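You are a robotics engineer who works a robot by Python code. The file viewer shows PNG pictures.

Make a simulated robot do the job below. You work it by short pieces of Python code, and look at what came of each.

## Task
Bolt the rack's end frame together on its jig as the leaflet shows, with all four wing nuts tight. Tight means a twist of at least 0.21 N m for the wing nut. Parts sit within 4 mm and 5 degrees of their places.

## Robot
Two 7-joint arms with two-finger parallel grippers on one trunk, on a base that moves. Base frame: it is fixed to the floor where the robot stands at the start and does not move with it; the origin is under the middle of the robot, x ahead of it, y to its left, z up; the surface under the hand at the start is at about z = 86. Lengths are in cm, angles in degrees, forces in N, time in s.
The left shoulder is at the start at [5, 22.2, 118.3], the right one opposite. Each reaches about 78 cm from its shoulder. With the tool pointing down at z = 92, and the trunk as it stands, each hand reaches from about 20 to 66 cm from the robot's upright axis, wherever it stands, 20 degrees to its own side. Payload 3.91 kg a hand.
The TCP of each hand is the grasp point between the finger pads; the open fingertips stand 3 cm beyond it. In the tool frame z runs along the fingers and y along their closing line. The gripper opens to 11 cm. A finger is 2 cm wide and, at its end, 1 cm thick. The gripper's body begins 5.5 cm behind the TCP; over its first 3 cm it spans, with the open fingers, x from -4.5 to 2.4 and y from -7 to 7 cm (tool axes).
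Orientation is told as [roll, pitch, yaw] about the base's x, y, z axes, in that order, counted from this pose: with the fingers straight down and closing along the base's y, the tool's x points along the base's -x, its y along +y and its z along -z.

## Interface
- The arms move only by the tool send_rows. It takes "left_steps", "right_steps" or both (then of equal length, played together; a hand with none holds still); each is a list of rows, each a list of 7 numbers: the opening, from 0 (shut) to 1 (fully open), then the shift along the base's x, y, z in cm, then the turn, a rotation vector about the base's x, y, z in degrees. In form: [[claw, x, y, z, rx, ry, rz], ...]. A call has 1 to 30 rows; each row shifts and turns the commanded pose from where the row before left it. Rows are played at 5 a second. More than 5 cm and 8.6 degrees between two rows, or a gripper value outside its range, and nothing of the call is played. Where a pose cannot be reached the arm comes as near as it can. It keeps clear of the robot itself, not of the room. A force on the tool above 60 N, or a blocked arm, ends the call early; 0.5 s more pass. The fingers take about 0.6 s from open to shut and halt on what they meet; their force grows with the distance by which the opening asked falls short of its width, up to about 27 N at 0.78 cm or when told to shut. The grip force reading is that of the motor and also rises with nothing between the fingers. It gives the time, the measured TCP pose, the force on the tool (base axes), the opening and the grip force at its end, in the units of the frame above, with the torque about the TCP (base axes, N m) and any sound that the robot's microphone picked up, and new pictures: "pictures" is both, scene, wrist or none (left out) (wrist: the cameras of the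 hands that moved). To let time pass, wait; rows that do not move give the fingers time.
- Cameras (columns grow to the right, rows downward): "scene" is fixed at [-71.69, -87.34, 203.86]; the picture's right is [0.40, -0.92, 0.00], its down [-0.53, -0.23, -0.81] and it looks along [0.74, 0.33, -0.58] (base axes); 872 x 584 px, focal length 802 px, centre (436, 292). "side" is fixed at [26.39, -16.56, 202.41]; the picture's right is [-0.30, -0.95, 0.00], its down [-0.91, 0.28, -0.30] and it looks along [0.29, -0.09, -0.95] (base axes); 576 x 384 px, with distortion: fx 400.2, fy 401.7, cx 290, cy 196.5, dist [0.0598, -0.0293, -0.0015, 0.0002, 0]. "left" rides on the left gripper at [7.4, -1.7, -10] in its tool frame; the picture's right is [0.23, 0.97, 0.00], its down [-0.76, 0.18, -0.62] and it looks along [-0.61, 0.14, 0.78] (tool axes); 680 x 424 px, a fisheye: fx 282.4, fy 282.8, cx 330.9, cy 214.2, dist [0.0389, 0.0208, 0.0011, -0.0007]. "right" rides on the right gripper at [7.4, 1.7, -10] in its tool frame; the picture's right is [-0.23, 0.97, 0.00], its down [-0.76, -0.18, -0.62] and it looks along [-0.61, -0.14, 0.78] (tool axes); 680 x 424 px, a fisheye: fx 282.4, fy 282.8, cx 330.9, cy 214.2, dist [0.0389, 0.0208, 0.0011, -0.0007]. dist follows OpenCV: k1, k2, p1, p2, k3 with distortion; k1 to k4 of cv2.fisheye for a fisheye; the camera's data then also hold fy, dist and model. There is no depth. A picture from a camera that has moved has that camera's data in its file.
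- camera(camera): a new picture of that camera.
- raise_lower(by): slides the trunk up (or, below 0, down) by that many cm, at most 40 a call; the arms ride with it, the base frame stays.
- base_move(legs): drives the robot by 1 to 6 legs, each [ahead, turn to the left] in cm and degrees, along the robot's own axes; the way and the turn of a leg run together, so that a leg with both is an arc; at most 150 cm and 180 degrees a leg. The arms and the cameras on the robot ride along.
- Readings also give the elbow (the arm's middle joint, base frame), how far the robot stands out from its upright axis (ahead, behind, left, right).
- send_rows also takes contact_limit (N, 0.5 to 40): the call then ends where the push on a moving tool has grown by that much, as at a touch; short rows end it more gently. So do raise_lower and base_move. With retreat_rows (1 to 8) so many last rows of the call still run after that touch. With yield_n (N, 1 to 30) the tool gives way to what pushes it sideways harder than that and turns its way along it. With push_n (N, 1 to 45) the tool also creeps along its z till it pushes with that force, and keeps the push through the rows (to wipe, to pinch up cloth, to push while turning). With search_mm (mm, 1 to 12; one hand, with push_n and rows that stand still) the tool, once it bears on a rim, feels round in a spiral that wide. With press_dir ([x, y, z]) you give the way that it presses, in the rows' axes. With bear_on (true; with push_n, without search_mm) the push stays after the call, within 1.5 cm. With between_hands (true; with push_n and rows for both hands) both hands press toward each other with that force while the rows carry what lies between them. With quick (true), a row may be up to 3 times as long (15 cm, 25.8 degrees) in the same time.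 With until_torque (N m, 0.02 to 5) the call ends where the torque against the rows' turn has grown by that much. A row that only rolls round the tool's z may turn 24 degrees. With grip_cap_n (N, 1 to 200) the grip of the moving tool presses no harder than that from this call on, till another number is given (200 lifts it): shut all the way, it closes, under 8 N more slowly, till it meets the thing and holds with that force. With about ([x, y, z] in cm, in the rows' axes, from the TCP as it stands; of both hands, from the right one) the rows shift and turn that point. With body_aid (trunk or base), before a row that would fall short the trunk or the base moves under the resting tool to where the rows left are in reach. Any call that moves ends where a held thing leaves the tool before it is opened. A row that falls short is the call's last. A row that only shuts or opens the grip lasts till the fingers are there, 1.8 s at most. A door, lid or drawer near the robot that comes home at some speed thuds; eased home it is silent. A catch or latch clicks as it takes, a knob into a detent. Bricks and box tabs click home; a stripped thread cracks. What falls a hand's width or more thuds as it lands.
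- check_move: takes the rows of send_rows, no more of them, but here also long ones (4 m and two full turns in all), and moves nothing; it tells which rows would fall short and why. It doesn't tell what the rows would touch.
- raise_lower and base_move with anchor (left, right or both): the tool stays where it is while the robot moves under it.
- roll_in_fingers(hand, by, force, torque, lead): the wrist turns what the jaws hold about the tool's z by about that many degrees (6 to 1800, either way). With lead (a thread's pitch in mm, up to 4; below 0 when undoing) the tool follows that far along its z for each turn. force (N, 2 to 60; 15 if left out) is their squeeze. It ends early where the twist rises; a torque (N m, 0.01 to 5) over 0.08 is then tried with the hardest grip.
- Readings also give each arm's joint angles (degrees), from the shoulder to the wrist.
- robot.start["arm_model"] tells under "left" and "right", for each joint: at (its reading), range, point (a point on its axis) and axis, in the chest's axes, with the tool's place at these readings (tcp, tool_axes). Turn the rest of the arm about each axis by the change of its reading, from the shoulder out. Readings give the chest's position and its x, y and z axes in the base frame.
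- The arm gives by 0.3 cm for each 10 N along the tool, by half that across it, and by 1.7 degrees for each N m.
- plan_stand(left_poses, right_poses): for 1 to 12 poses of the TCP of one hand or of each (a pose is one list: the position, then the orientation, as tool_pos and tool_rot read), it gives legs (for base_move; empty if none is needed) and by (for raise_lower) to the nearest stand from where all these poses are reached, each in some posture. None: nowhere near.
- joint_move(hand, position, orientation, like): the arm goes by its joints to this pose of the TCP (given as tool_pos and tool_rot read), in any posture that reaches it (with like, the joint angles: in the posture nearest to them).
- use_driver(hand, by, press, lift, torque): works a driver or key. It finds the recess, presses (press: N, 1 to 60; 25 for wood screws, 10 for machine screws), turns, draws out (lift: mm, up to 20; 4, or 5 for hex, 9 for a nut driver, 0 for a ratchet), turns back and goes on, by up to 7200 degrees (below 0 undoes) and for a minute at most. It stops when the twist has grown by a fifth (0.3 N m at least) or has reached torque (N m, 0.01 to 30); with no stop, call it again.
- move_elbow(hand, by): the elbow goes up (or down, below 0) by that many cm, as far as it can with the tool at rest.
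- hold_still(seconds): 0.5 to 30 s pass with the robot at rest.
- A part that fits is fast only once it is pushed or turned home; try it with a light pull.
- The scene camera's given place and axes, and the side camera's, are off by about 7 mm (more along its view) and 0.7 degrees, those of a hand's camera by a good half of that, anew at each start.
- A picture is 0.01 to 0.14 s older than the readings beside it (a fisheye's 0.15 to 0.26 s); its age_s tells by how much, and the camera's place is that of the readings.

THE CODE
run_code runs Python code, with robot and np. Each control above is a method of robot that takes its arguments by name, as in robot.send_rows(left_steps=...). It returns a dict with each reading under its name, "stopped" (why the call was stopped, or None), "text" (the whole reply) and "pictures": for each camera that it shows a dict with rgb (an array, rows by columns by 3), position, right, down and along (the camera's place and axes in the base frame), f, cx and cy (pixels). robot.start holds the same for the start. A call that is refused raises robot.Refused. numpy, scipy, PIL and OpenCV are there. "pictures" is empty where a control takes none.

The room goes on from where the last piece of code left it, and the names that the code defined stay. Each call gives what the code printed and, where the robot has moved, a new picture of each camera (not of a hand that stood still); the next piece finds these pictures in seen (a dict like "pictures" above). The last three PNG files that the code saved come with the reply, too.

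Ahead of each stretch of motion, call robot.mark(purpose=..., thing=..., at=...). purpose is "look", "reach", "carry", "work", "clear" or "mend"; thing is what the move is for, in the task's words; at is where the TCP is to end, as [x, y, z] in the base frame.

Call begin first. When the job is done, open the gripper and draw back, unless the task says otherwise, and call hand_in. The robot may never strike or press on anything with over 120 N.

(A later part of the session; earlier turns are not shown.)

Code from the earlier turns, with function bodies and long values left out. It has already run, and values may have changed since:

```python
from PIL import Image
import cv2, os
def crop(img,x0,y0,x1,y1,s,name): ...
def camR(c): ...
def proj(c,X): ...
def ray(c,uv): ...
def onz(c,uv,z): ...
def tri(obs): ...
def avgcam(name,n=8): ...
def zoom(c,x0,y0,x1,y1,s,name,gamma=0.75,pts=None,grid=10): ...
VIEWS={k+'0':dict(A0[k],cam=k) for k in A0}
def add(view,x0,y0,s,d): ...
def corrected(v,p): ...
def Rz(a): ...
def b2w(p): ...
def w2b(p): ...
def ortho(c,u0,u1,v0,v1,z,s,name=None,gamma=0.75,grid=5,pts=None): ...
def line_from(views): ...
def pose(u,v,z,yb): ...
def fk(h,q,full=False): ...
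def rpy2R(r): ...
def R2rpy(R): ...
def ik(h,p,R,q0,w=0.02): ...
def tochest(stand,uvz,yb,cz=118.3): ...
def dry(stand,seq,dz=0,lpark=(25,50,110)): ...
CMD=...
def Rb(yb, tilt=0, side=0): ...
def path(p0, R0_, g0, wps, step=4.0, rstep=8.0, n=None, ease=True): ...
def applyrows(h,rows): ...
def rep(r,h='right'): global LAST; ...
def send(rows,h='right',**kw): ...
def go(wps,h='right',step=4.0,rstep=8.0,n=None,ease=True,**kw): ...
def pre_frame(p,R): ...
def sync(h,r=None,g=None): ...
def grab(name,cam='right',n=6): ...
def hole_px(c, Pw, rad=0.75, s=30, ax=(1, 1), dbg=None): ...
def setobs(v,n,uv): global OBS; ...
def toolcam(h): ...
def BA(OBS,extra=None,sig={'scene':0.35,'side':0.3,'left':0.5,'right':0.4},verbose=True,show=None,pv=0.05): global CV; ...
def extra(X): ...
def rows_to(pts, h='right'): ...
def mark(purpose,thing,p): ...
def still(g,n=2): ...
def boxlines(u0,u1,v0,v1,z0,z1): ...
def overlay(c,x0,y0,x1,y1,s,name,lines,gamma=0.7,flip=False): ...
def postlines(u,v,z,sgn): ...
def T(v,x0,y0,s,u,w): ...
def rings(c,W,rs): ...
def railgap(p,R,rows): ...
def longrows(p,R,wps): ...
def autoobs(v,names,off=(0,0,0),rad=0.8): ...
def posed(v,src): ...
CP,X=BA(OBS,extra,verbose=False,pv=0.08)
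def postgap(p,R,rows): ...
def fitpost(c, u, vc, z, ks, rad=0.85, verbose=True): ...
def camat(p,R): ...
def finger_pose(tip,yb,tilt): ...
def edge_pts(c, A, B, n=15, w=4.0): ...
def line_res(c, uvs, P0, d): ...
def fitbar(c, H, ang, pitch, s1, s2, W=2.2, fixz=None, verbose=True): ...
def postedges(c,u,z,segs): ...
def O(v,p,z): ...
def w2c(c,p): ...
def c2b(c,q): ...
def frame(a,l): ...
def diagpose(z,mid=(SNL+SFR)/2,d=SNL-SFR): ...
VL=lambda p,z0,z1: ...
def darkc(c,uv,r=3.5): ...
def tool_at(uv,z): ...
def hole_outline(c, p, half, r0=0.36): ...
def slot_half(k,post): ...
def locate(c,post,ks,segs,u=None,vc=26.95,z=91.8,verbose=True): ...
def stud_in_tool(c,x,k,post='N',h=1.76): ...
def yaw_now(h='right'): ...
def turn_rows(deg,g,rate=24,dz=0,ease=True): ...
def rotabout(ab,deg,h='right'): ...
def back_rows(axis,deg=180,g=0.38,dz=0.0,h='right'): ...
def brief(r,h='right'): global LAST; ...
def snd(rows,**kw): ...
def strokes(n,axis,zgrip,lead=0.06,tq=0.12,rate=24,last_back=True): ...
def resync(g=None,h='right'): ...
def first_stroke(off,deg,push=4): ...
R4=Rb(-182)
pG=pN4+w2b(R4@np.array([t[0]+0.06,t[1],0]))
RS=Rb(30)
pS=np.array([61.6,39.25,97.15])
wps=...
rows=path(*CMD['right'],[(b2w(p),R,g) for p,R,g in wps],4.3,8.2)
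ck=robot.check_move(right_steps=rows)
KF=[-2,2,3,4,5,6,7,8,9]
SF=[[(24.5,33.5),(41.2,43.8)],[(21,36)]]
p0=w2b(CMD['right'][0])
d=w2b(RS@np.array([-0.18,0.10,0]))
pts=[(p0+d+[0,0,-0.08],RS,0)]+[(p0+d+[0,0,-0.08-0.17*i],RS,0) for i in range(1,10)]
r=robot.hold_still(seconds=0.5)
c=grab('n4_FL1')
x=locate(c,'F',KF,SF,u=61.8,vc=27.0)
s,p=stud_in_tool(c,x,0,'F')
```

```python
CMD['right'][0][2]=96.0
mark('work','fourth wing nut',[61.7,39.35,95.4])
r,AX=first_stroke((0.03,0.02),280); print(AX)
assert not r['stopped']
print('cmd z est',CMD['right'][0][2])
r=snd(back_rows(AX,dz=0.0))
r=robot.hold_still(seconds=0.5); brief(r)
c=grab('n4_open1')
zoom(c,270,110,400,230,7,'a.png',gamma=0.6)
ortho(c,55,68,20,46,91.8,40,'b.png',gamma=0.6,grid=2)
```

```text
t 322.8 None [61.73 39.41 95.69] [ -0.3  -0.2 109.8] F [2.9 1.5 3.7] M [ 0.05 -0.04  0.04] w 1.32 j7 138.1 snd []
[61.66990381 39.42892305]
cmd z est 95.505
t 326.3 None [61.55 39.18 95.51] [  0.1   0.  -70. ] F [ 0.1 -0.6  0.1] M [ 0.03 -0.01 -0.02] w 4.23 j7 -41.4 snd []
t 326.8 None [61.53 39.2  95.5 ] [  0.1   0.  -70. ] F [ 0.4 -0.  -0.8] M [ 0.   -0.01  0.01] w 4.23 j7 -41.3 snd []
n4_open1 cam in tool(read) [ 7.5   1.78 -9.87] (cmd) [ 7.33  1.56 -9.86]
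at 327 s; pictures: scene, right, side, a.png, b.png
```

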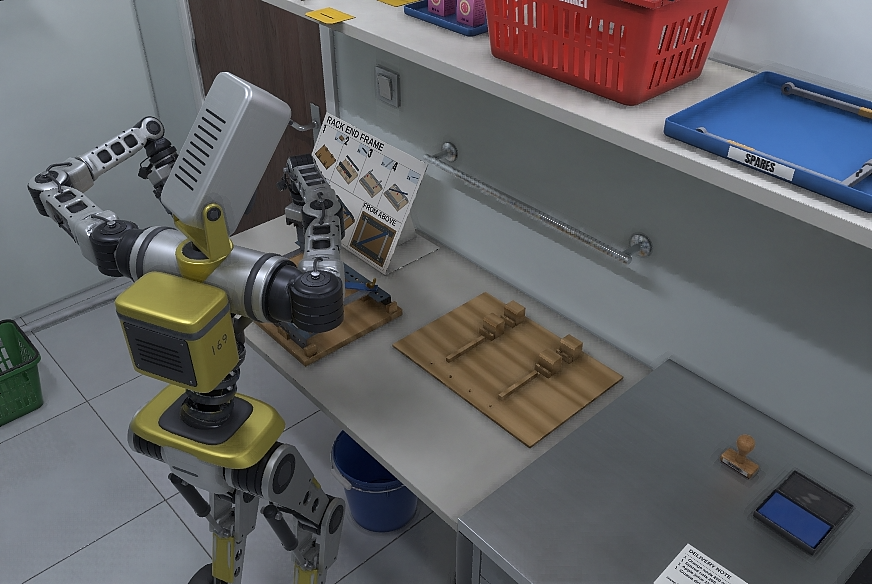

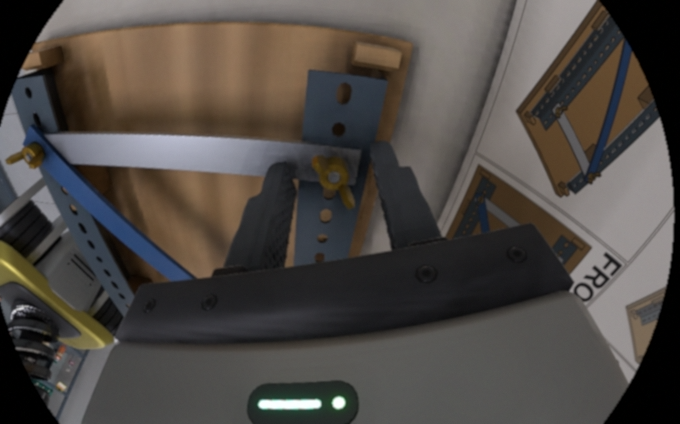

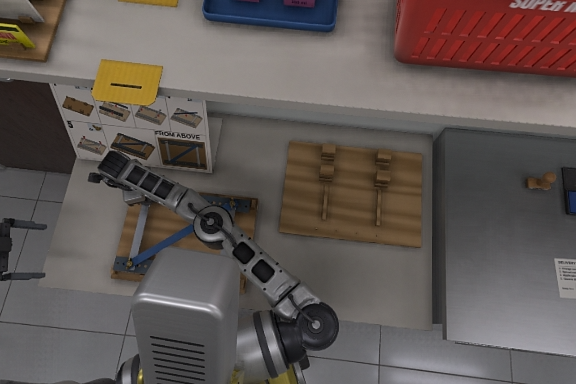

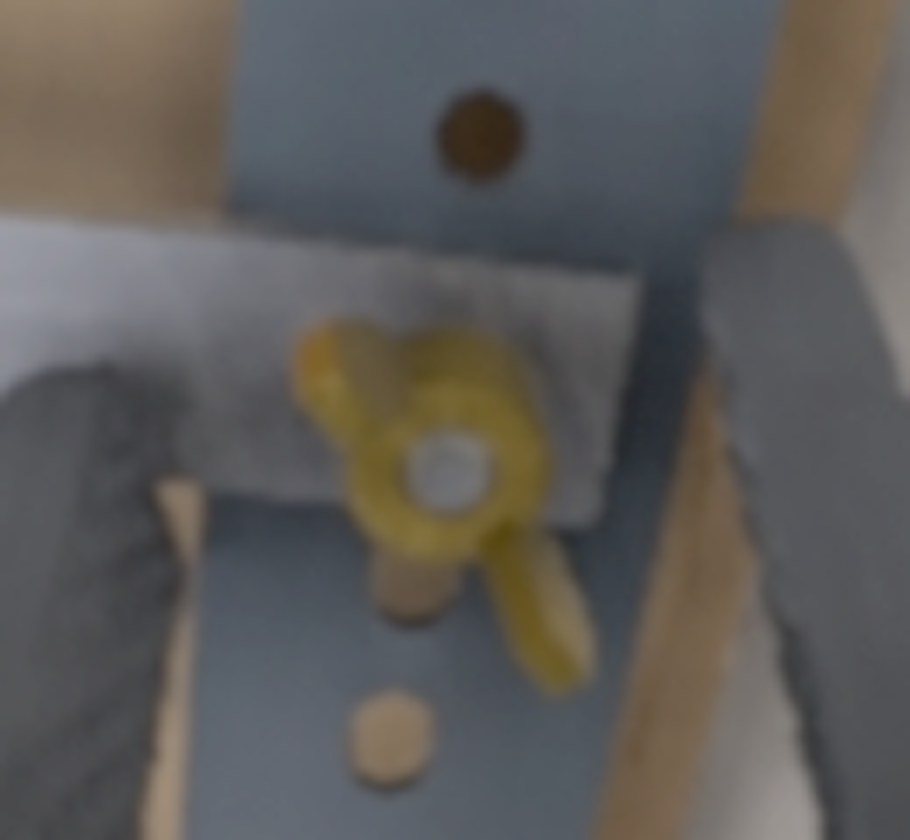

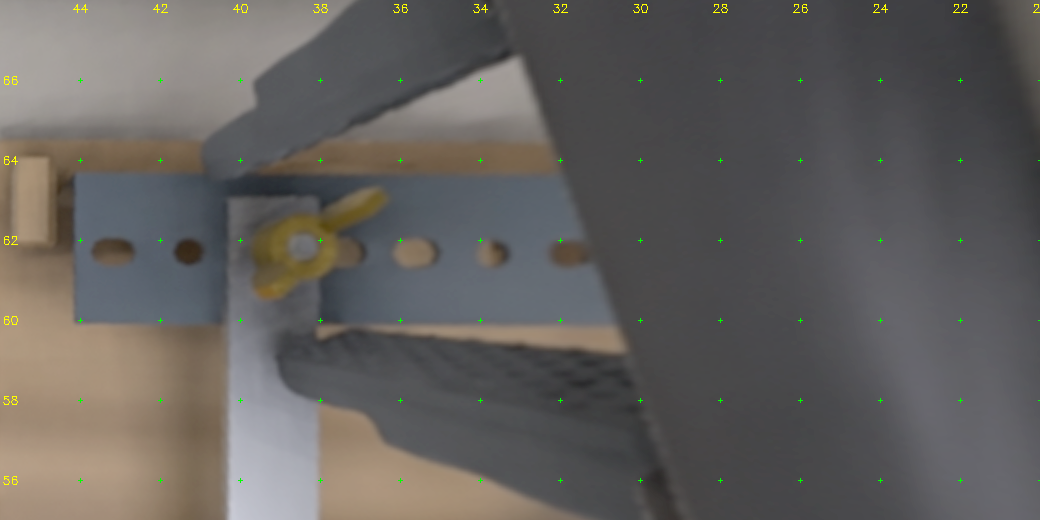

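```python
x=locate(c,'F',[-2,-1,2,3],[[(31,37.5),(40.8,43.8)],[(32.5,36.5),(41.5,43.8)]],u=61.75,vc=27.0)
s,p=stud_in_tool(c,x,0,'F'); print(s,p, tool_at((334.1,176.9),s[2]+0.1))
assert 1.7<s[2]<2.3
zg=CMD['right'][0][2]-max(0,min(0.2,s[2]-1.85)); print('zg',zg)
AX=np.array(AX)+[0.11,0.04]
d=b2w([AX[0],AX[1],0])[:2]-CMD['right'][0][:2]
r=snd([[0.38,float(d[0]),float(d[1]),float(zg-CMD['right'][0][2]),0,0,0]])
r=strokes(1,AX,zg,lead=0.08,tq=0.13)
if not r['stopped']: r=strokes(4,AX,zg,lead=0.05,tq=0.13)
if r['stopped']: resync(0)
r=robot.hold_still(seconds=0.5); brief(r)
c=grab('n4_open2')
zoom(c,270,110,400,230,7,'a.png',gamma=0.6)
```

```text
post [61.7  26.97 91.79  0.31 -0.04] v res [-0.    0.02 -0.01 -0.  ] u res [-0.08 -0.08 -0.07 -0.09] edge rms 0.87
[-0.00422966  0.16247291  1.83264603] [61.70654704 39.35394748 93.5368929 ] [0.07870116 0.16714561 1.93264603]
zg 95.505
t 327.6 None [61.54 39.3  95.48] [  0.1   0.  -70. ] F [ 1.2 -0.5 -0.6] M [0.02 0.01 0.02] w 4.23 j7 -42.0 snd []
t 330.2 None [61.69 39.34 95.57] [  0.    0.  109.7] F [ 1.4  0.4 -0.3] M [-0.03  0.03  0.02] w 1.3 j7 137.5 snd []
t 333.1 None [61.59 39.18 95.56] [  0.2   0.  -70.1] F [ 0.1 -0.4  0.9] M [-0.01 -0.05 -0.02] w 4.22 j7 -41.2 snd []
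t 335.7 None [61.53 39.31 95.41] [ -0.4  -0.5 109.9] F [0.6 5.1 1. ] M [ 0.05 -0.01 -0.01] w 1.31 j7 139.7 snd []
t 338.9 None [61.57 39.12 95.55] [  0.1   0.  -70.2] F [-0.2 -0.6 -0.4] M [0.   0.   0.02] w 4.2 j7 -41.6 snd []
t 341.5 None [61.55 39.34 95.19] [ -0.1  -0.3 109.6] F [-1.1  2.2 -0.4] M [0.03 0.01 0.02] w 1.31 j7 138.7 snd []
t 344.3 None [61.62 39.17 95.34] [  0.    0.1 -70. ] F [-0.1 -0.8 -0.1] M [-0.   -0.02  0.02] w 4.23 j7 -41.8 snd []
t 346.7 None [61.59 39.48 95.46] [ -0.1  -0.1 109.6] F [-0.3  2.5  0.1] M [-0.01 -0.01  0.01] w 1.32 j7 138.0 snd []
t 349.5 None [61.59 39.09 95.45] [  0.1   0.  -70. ] F [ 0.4 -1.5  0.6] M [0.01 0.01 0.01] w 4.21 j7 -41.3 snd []
t 352.0 None [61.52 39.35 95.38] [ -0.3  -0.2 109.6] F [-0.2  2.9  0.9] M [-0.03  0.04  0.01] w 1.31 j7 139.1 snd []
t 354.8 None [61.66 39.36 95.4 ] [  0.    0.  -70.1] F [ 0.8 -0.8  0.8] M [0.01 0.01 0.04] w 4.2 j7 -42.6 snd []
t 355.3 None [61.67 39.36 95.38] [  0.    0.  -70.2] F [-0.3  0.4  0. ] M [-0.02 -0.01 -0.03] w 4.2 j7 -42.4 snd []
n4_open2 cam in tool(read) [  7.56   1.66 -10.03] (cmd) [ 7.48  1.54 -9.9 ]
at 355 s; pictures: scene, side, a.png
```

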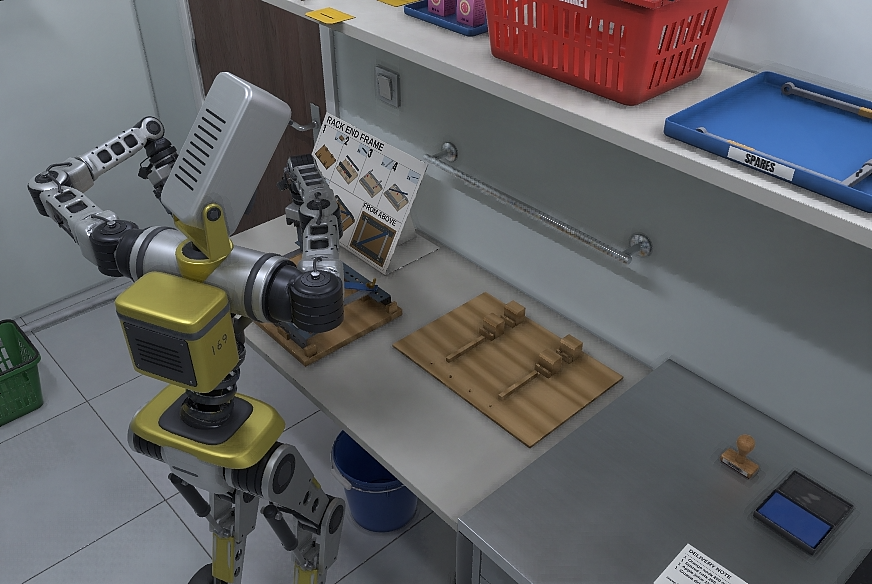

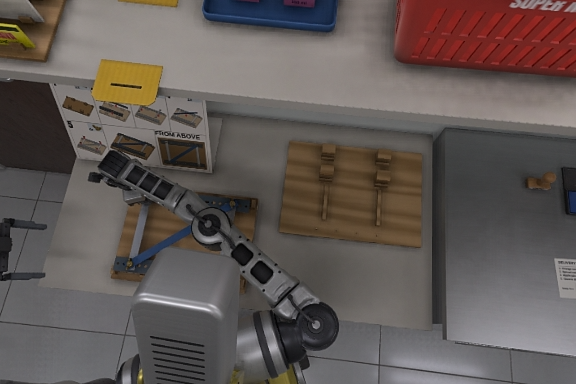

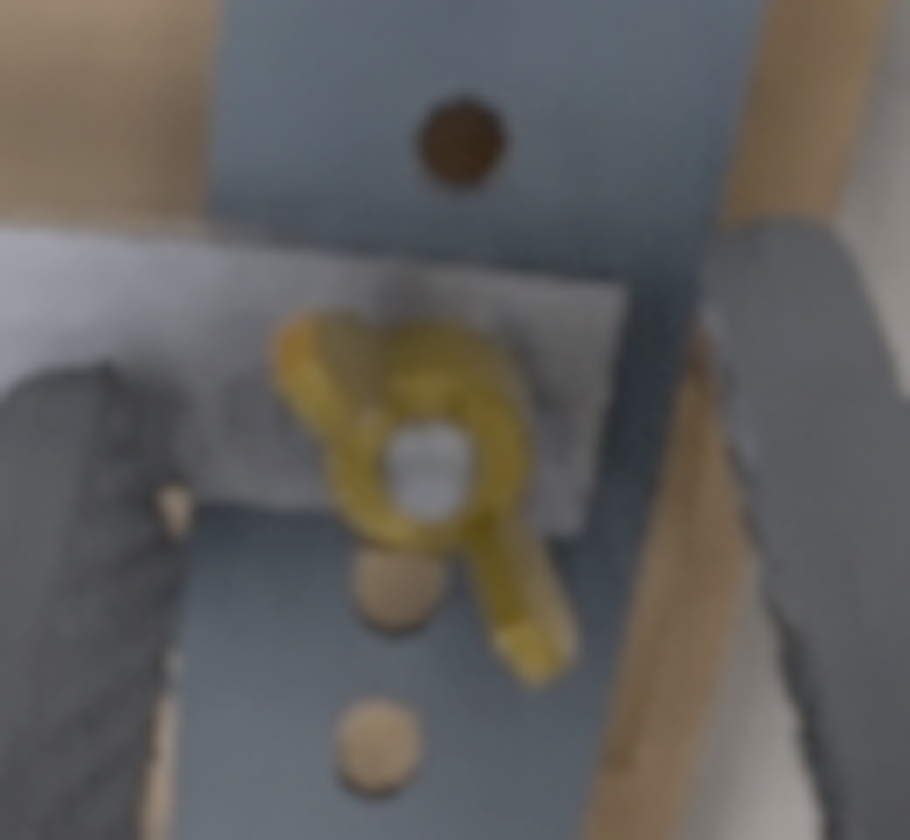

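```python
r=strokes(1,AX,zg,lead=0.05,tq=0.13)
assert not r['stopped']
r=snd([[0,0,0,0,0,0,0]])
r=snd(turn_rows(-205,0,rate=7.5,dz=-0.04),until_torque=0.36)
if r['stopped']: resync(0)
c=grab('n4_tight')
zoom(c,270,110,400,230,7,'a.png',gamma=0.6)
```

```text
t 357.9 None [61.58 39.27 95.36] [  0.    0.  109.9] F [0.6 0.3 0.3] M [-0.02 -0.01  0.04] w 1.34 j7 137.7 snd []
t 360.7 None [61.56 39.26 95.41] [  0.    0.3 -70. ] F [0.  0.2 0.1] M [-0.03  0.01 -0.02] w 4.22 j7 -41.4 snd []
t 361.5 None [61.6  39.27 95.41] [  0.1   0.3 -70.1] F [1.6 1.  0.1] M [0.05 0.03 0.01] w 1.3 j7 -41.4 snd []
t 366.6 stopped in row 22 (right hand): the torque grew by the amount asked; the commanded pose is now the measured one [61.71 39.24 95.27] [ -0.2  -0.3 139.2] F [-0.4  1.2  0.5] M [ 0.04 -0.01  0.03] w 1.31 j7 108.9 snd []
n4_tight cam in tool(read) [  7.21   1.55 -10.09] (cmd) [  7.21   1.55 -10.09]
at 367 s; pictures: scene, right, side, a.png
```

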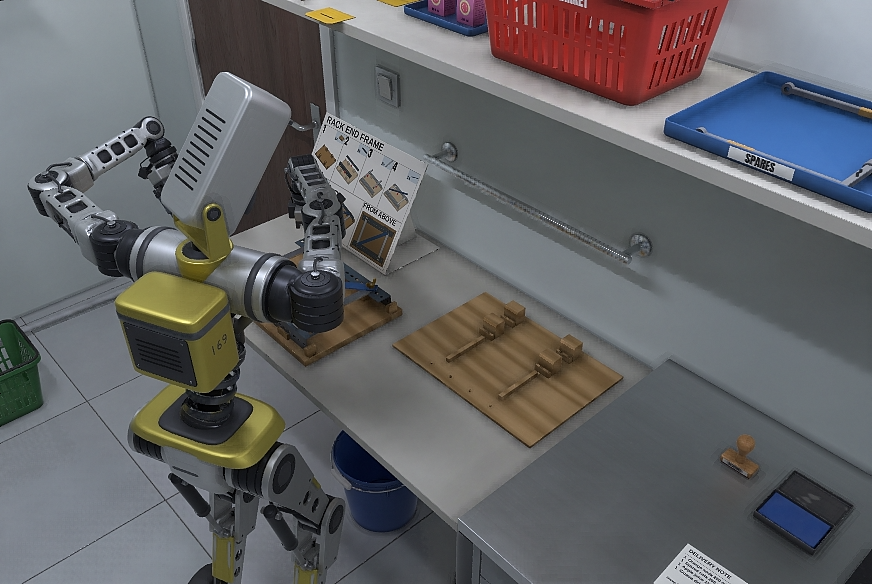

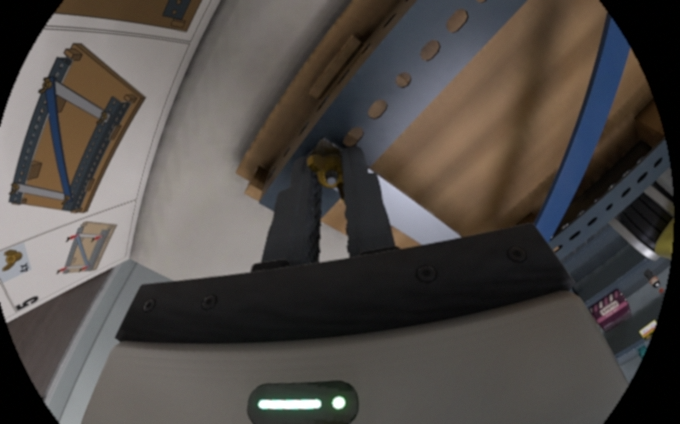

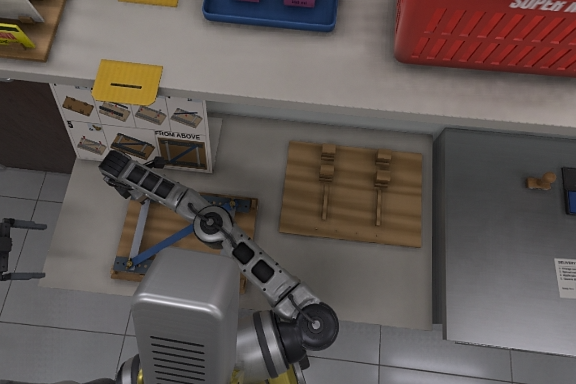

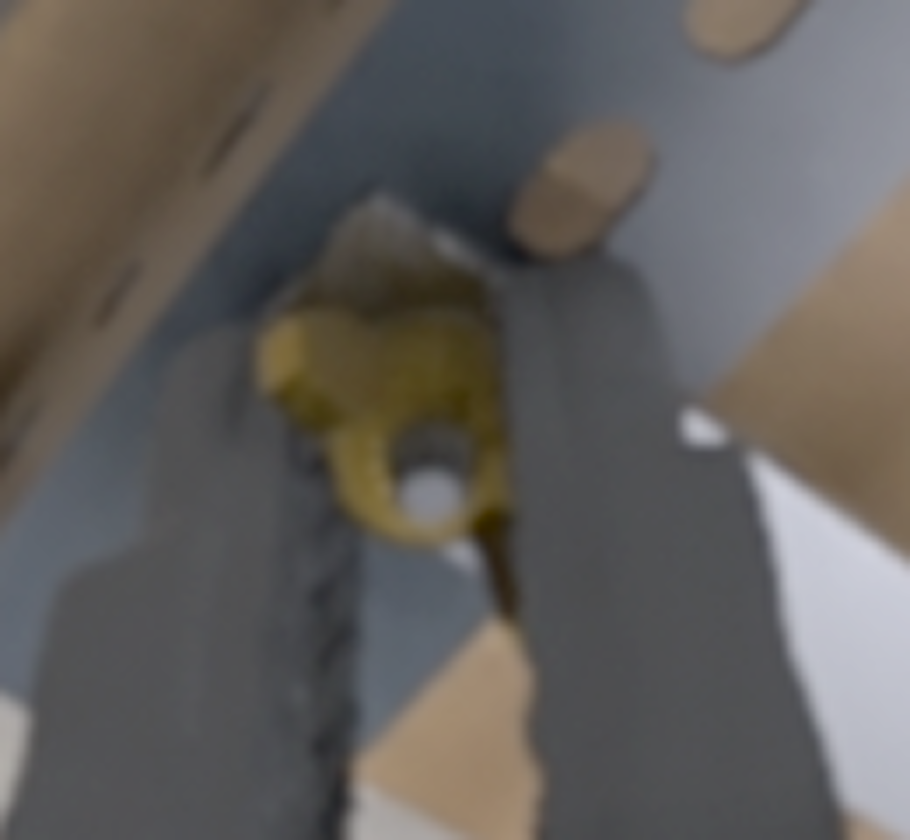

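```python
r=snd([[0,0,0,0,0,0,-1.5]]*2)
```

```text
t 367.8 None [61.71 39.24 95.27] [ -0.4  -0.5 137.2] F [ 3.4  3.7 -0.3] M [-0.03  0.06  0.25] w 1.34 j7 111.8 snd []
at 368 s; pictures: scene, side
```

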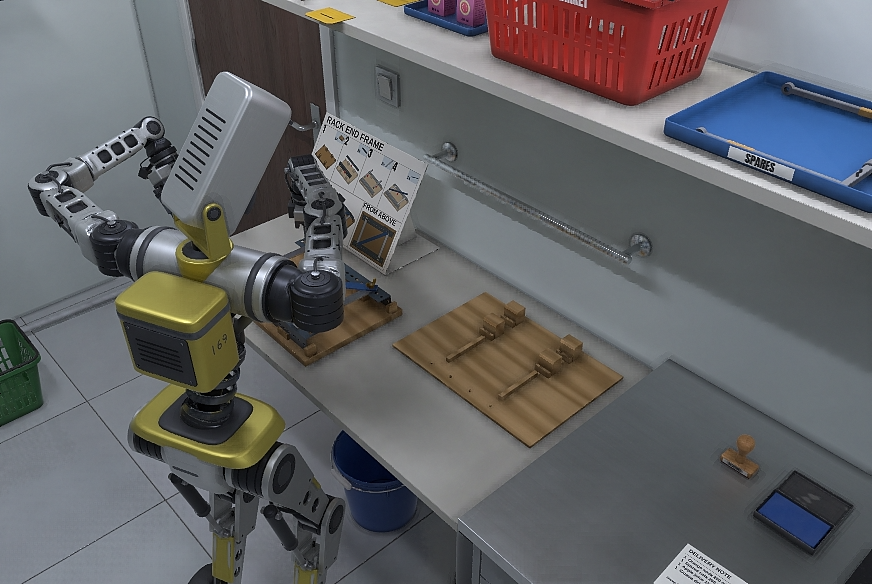

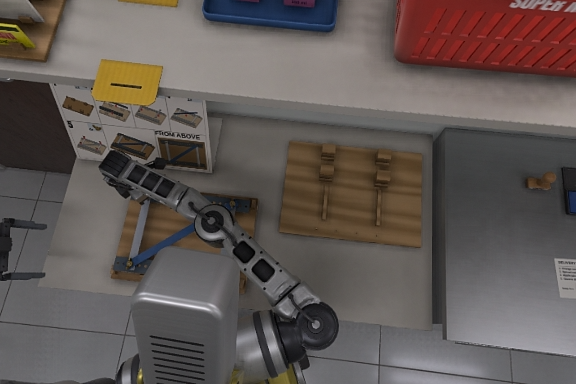

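```python
r=snd([[0,0,0,0,0,0,-2.0]]*2)
```

```text
t 368.5 None [61.69 39.23 95.27] [ -0.3  -0.5 133.5] F [0.5 4.1 0. ] M [0.01 0.06 0.44] w 1.35 j7 115.7 snd []
at 368 s; pictures: scene, right, side
```

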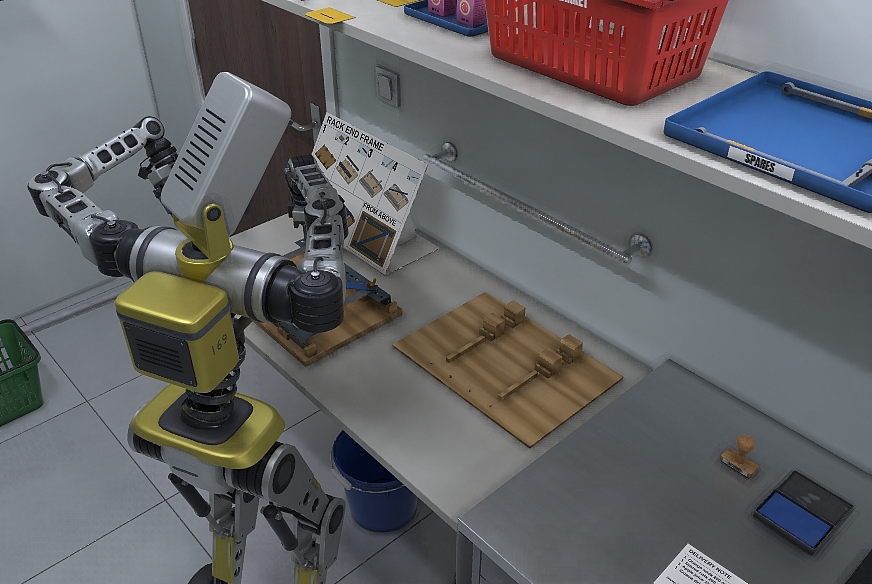

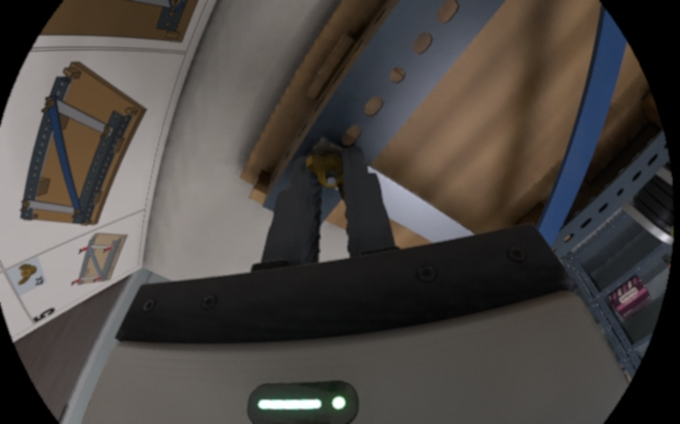

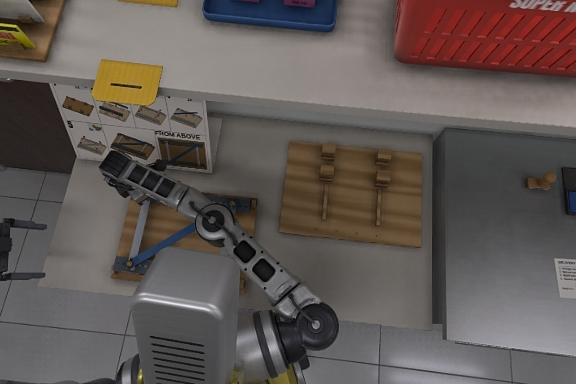

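```python
p0=w2b(CMD['right'][0]); pE=np.array([56,-3,106.0])
wps=[(p0+[0,0,2.8],CMD['right'][1],0.35),(p0+[-1.5,-5,6.0],Rb(-225),0.55),([57,15,105],Rb(-220),1.0),(pE,Rb(-215),1.0)]
rows=path(CMD['right'][0],CMD['right'][1],0.35,[(b2w(p),R,g) for p,R,g in wps],4.3,8.0)
ck=robot.check_move(right_steps=rows); print(len(rows),ck['text'][:400])
assert ck['text'].startswith('every')
mark('clear','fourth wing nut',pE)
r=snd([[0.35,0,0,0,0,0,0]])
r=send(rows,pictures='none')
r=robot.hold_still(seconds=1.0); rep(r)
c=grab('final_r'); cl=grab('final_l','left',n=10); cs=grab('final_s','side',n=10)
zoom(cl,225,110,440,250,6,'a.png',gamma=0.65)
zoom(cs,60,75,280,300,5,'b.png',gamma=0.7)
Image.fromarray(((c['rgb']/255.)**0.7*255).astype(np.uint8)).resize((1360,848),Image.BICUBIC).save('c.png')
```

```text
12 every row is in reach
t 369.2 None [61.71 39.19 95.28] [ -0.4  -0.5 132.6] F [0.6 0.1 0.2] M [ 0.02  0.04 -0.02] w 3.82 j7 116.9 snd []
t 372.3 stopped: None | bench [ 55.91  -3.1  105.98] rpy [ -0.3  -0.1 145.2] cmd [ 56.  -3. 106.] [  0.   0. 145.]
   F [ 0.1 -0.6  0.2] M [ 0.03  0.05 -0.01] w 11.02 gf 0.0 q [98.7, 73.0, -82.1, 133.2, -76.9, 99.7, 121.2] elb [ 52. -31. 119.] chest [18.84, 0.22, 117.85]
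    ["right joints allow a turn about the tool's z of: [50.0, -290.0]", 'stops so far: 1']
t 373.3 stopped: None | bench [ 55.93  -3.07 105.98] rpy [ -0.3  -0.1 145.2] cmd [ 56.  -3. 106.] [  0.   0. 145.]
   F [ 0.1  0.  -0.1] M [ 0.02 -0.01  0.  ] w 11.02 gf 0.0 q [98.7, 72.9, -82.1, 133.2, -77.0, 99.8, 121.3] elb [ 52. -31. 120.] chest [18.84, 0.22, 117.85]
    ['stops so far: 1']
final_r cam in tool(read) [ 7.23  1.55 -9.99] (cmd) [ 7.24  1.68 -9.95]
final_l cam in tool(read) [  7.45  -1.77 -10.05] (cmd) [  7.46  -1.77 -10.04]
at 373 s; pictures: scene, right, side, a.png, b.png, c.png
```

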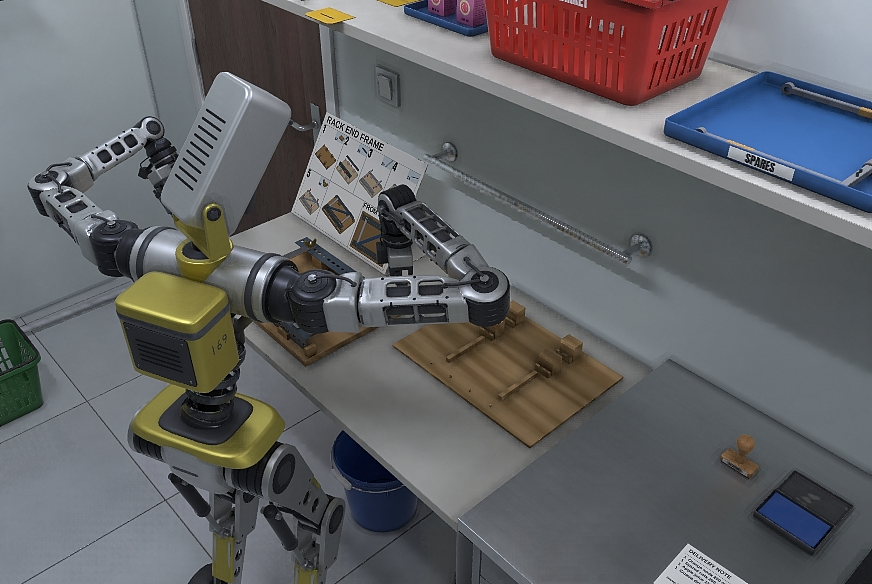

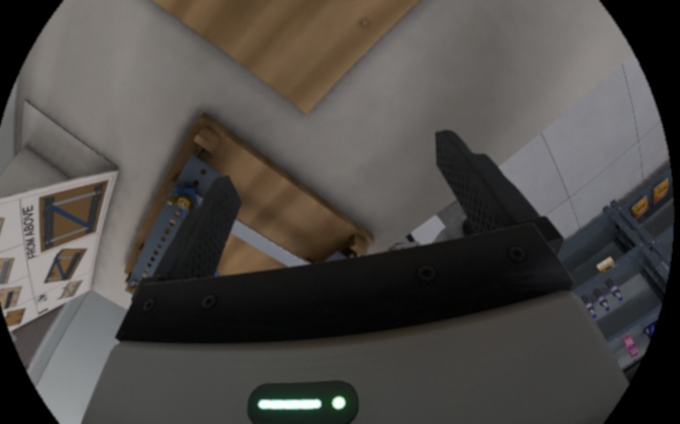

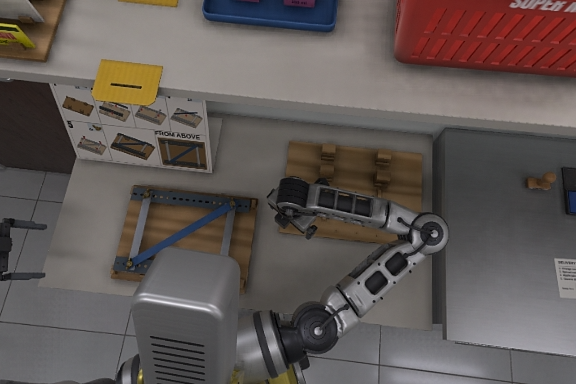

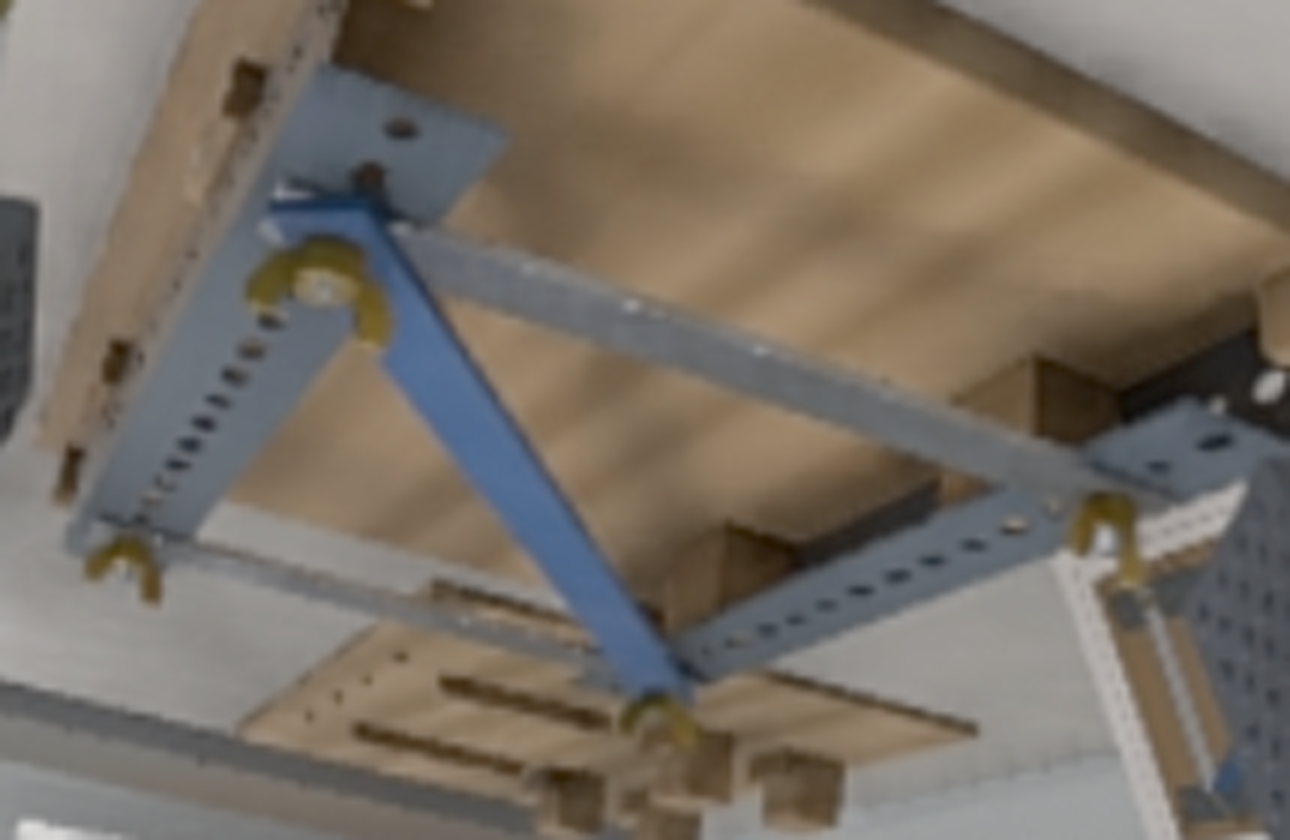

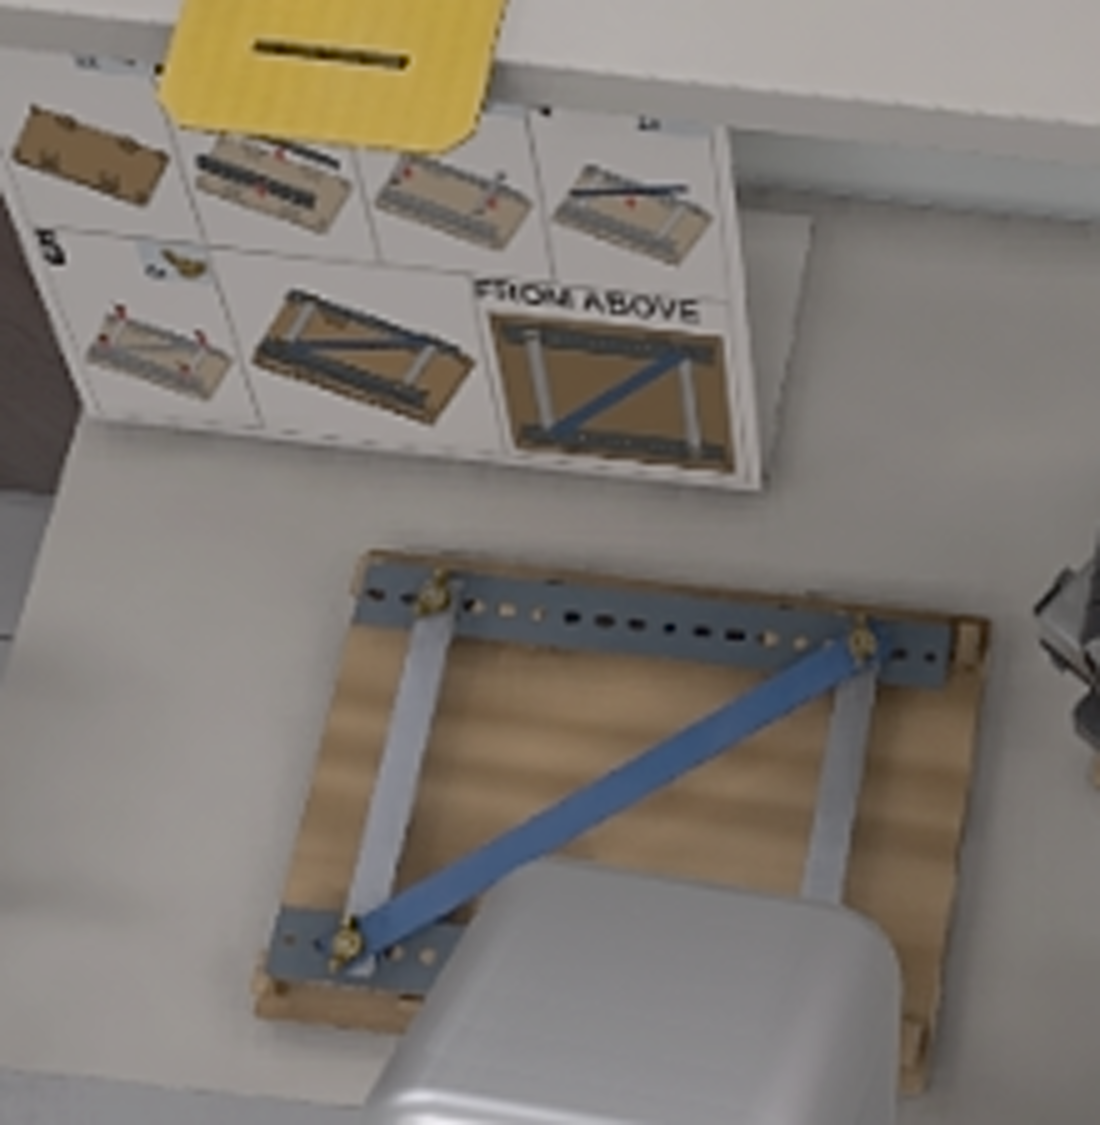

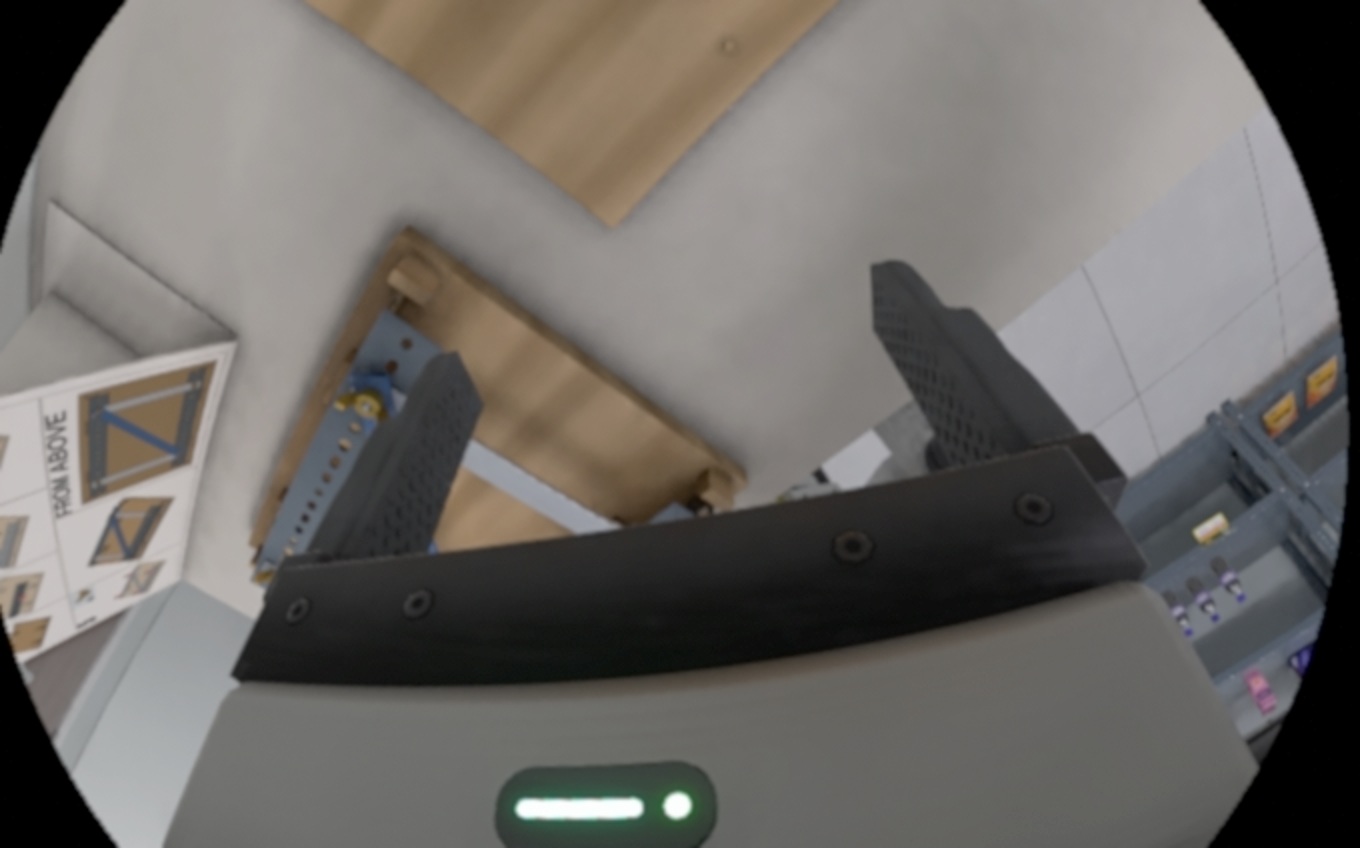

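```python
A=corrected(VIEWS['n2_on0_l'],CP['left']); B=corrected(VIEWS['n1_hover_l'],CP['left']); Fv=corrected(VIEWS['final_l'],CP['left'])
def patchshift(a,b,box,S=8,m=4):
    x0,y0,x1,y1=box
    ga=cv2.resize(cv2.cvtColor(a['rgb'].astype(np.uint8),cv2.COLOR_RGB2GRAY)[y0:y1,x0:x1],None,fx=S,fy=S,interpolation=cv2.INTER_CUBIC)
    gb=cv2.resize(cv2.cvtColor(b['rgb'].astype(np.uint8),cv2.COLOR_RGB2GRAY)[y0-m:y1+m,x0-m:x1+m],None,fx=S,fy=S,interpolation=cv2.INTER_CUBIC)
    res=cv2.matchTemplate(gb,ga,cv2.TM_CCOEFF_NORMED); _,mx,_,loc=cv2.minMaxLoc(res)
    return np.array(loc)/S-m,round(mx,2)
for nm,box in [('near post hole',(286,127,298,136)),('jig stop',(259,117,272,132)),('far post hole',(421,179,433,188)),('jig block',(388,166,412,180))]:
    print(nm,patchshift(A,Fv,box),patchshift(B,Fv,box))
print('NL nut',patchshift(B,Fv,(264,147,292,170)))
print('first scene pics:',[k for k in VIEWS if k.startswith('scene')])
s0=VIEWS['scene0']['rgb'].astype(np.uint8); s1=grab('final_sc','scene')['rgb'].astype(np.uint8)
Image.fromarray(np.vstack([s0,s1])).save('a.png')
d0=VIEWS['side0']['rgb'].astype(np.uint8); d1=cs['rgb'].astype(np.uint8)
Image.fromarray(np.vstack([d0,d1])).resize((864,1152),Image.BICUBIC).save('b.png')
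ortho(cs,34,70,4,50,91.8,22,'c.png',gamma=0.7)
```

```text
near post hole (array([ 2.5  , -0.125]), 0.91) (array([ 1.  , -0.75]), 0.97)
jig stop (array([ 1.625, -0.625]), 0.97) (array([ 0.5  , -0.375]), 0.98)
far post hole (array([1.5, 0. ]), 0.98) (array([ 0.625, -0.25 ]), 0.98)
jig block (array([ 1.5  , -0.125]), 0.99) (array([ 0.875, -0.5  ]), 0.99)
NL nut (array([ 0.625, -0.625]), 0.94)
first scene pics: ['scene0', 'scene1', 'scene5', 'scene6', 'scene7', 'scene22', 'scene24', 'scene_a', 'scene_b']
at 373 s; pictures: a.png, b.png, c.png
```

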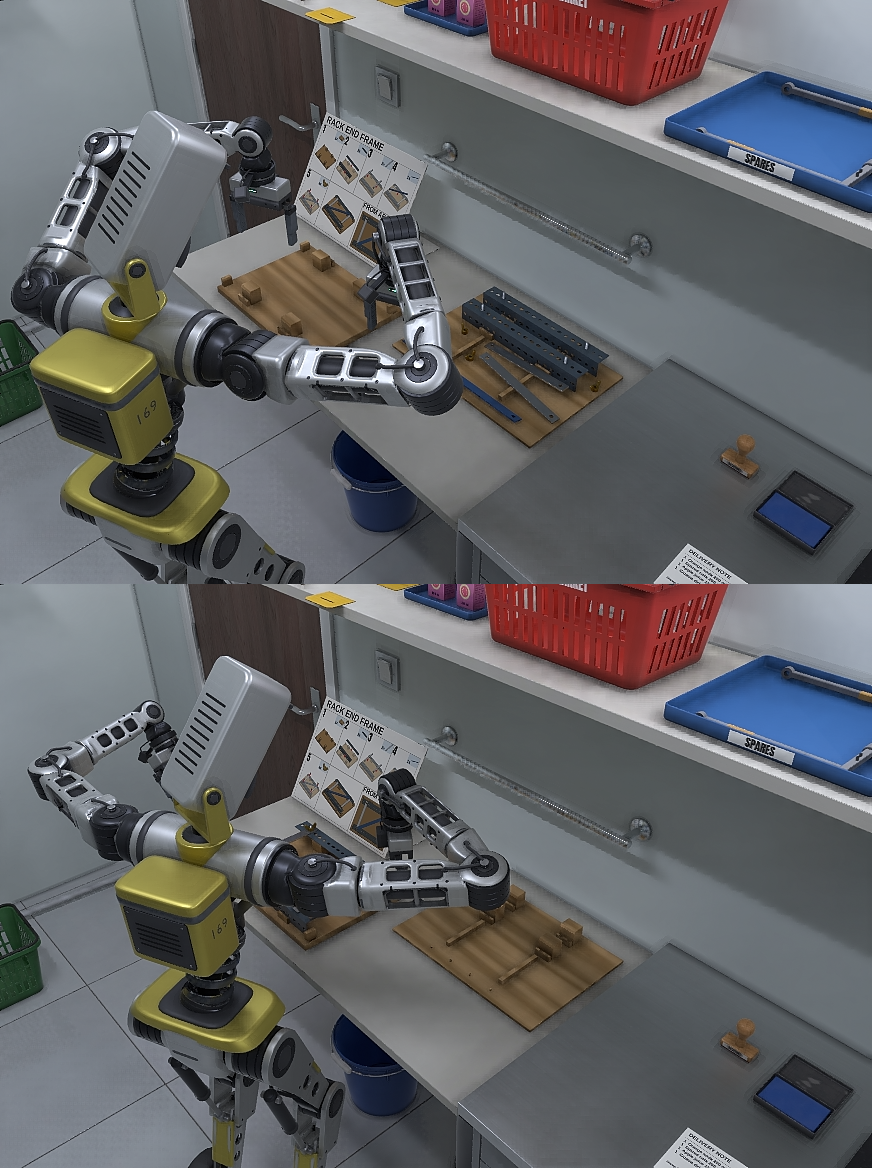

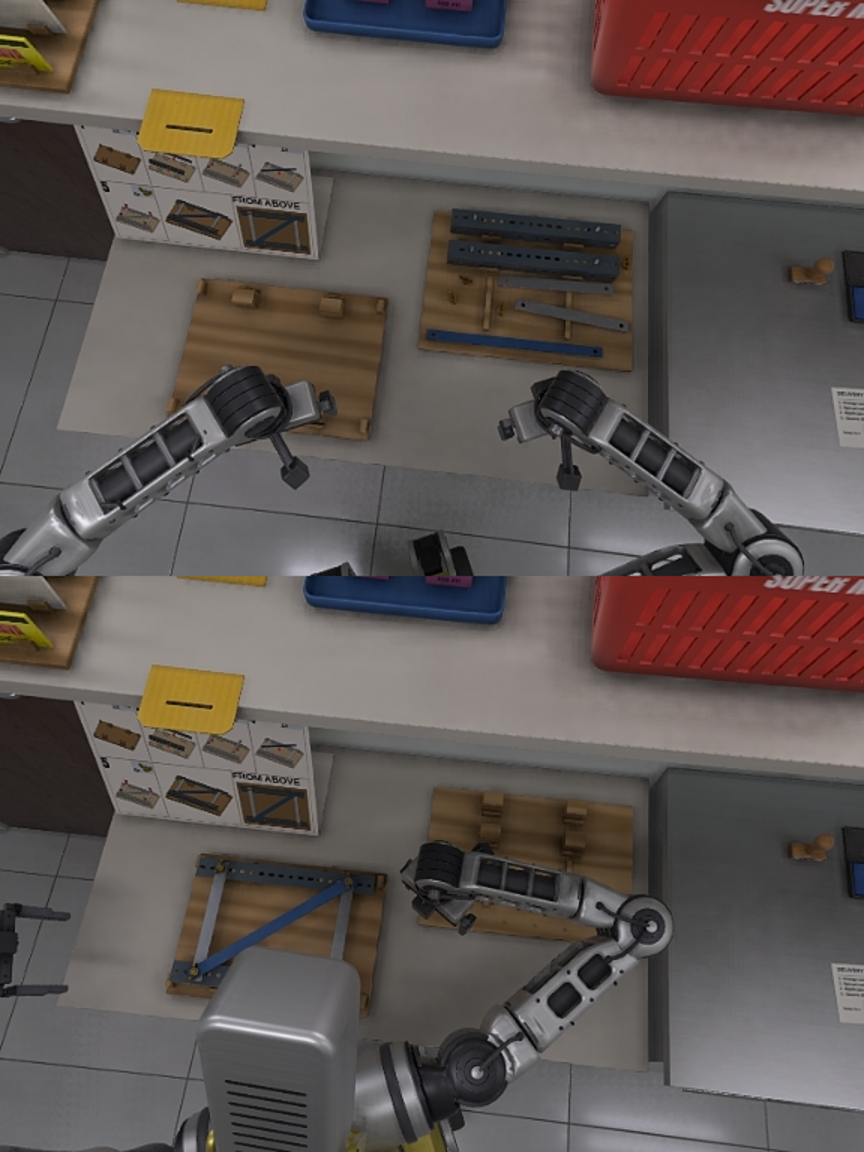

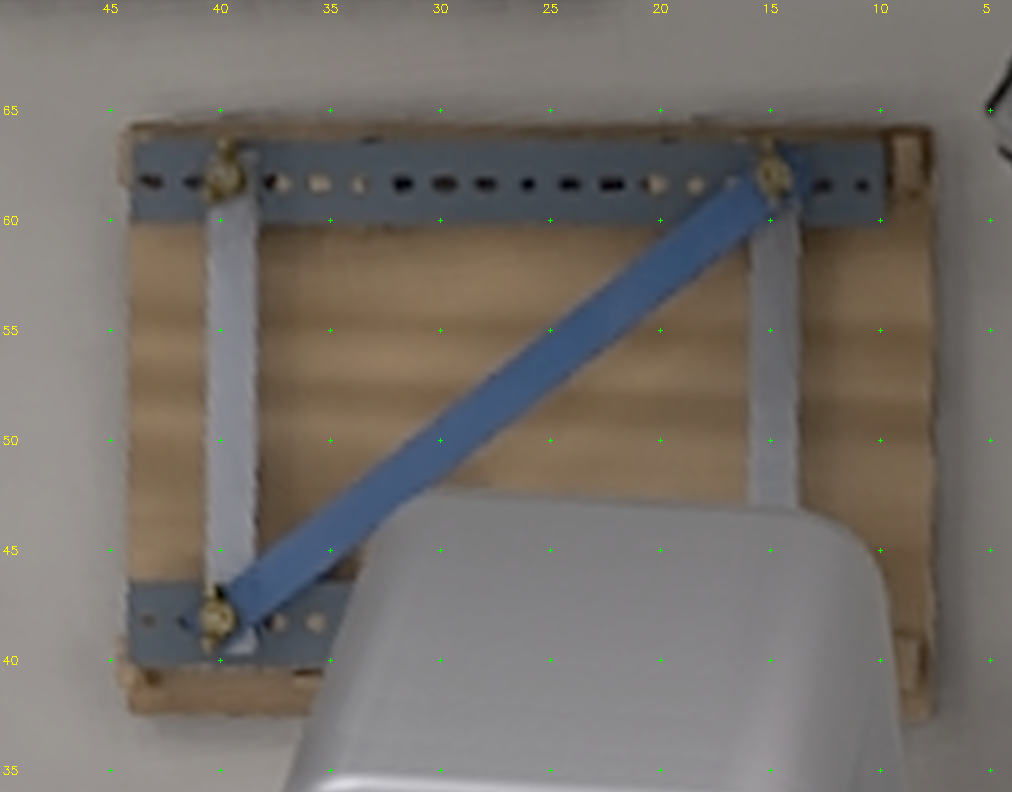

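Request:
hand_in()

```text
Handed in.
```

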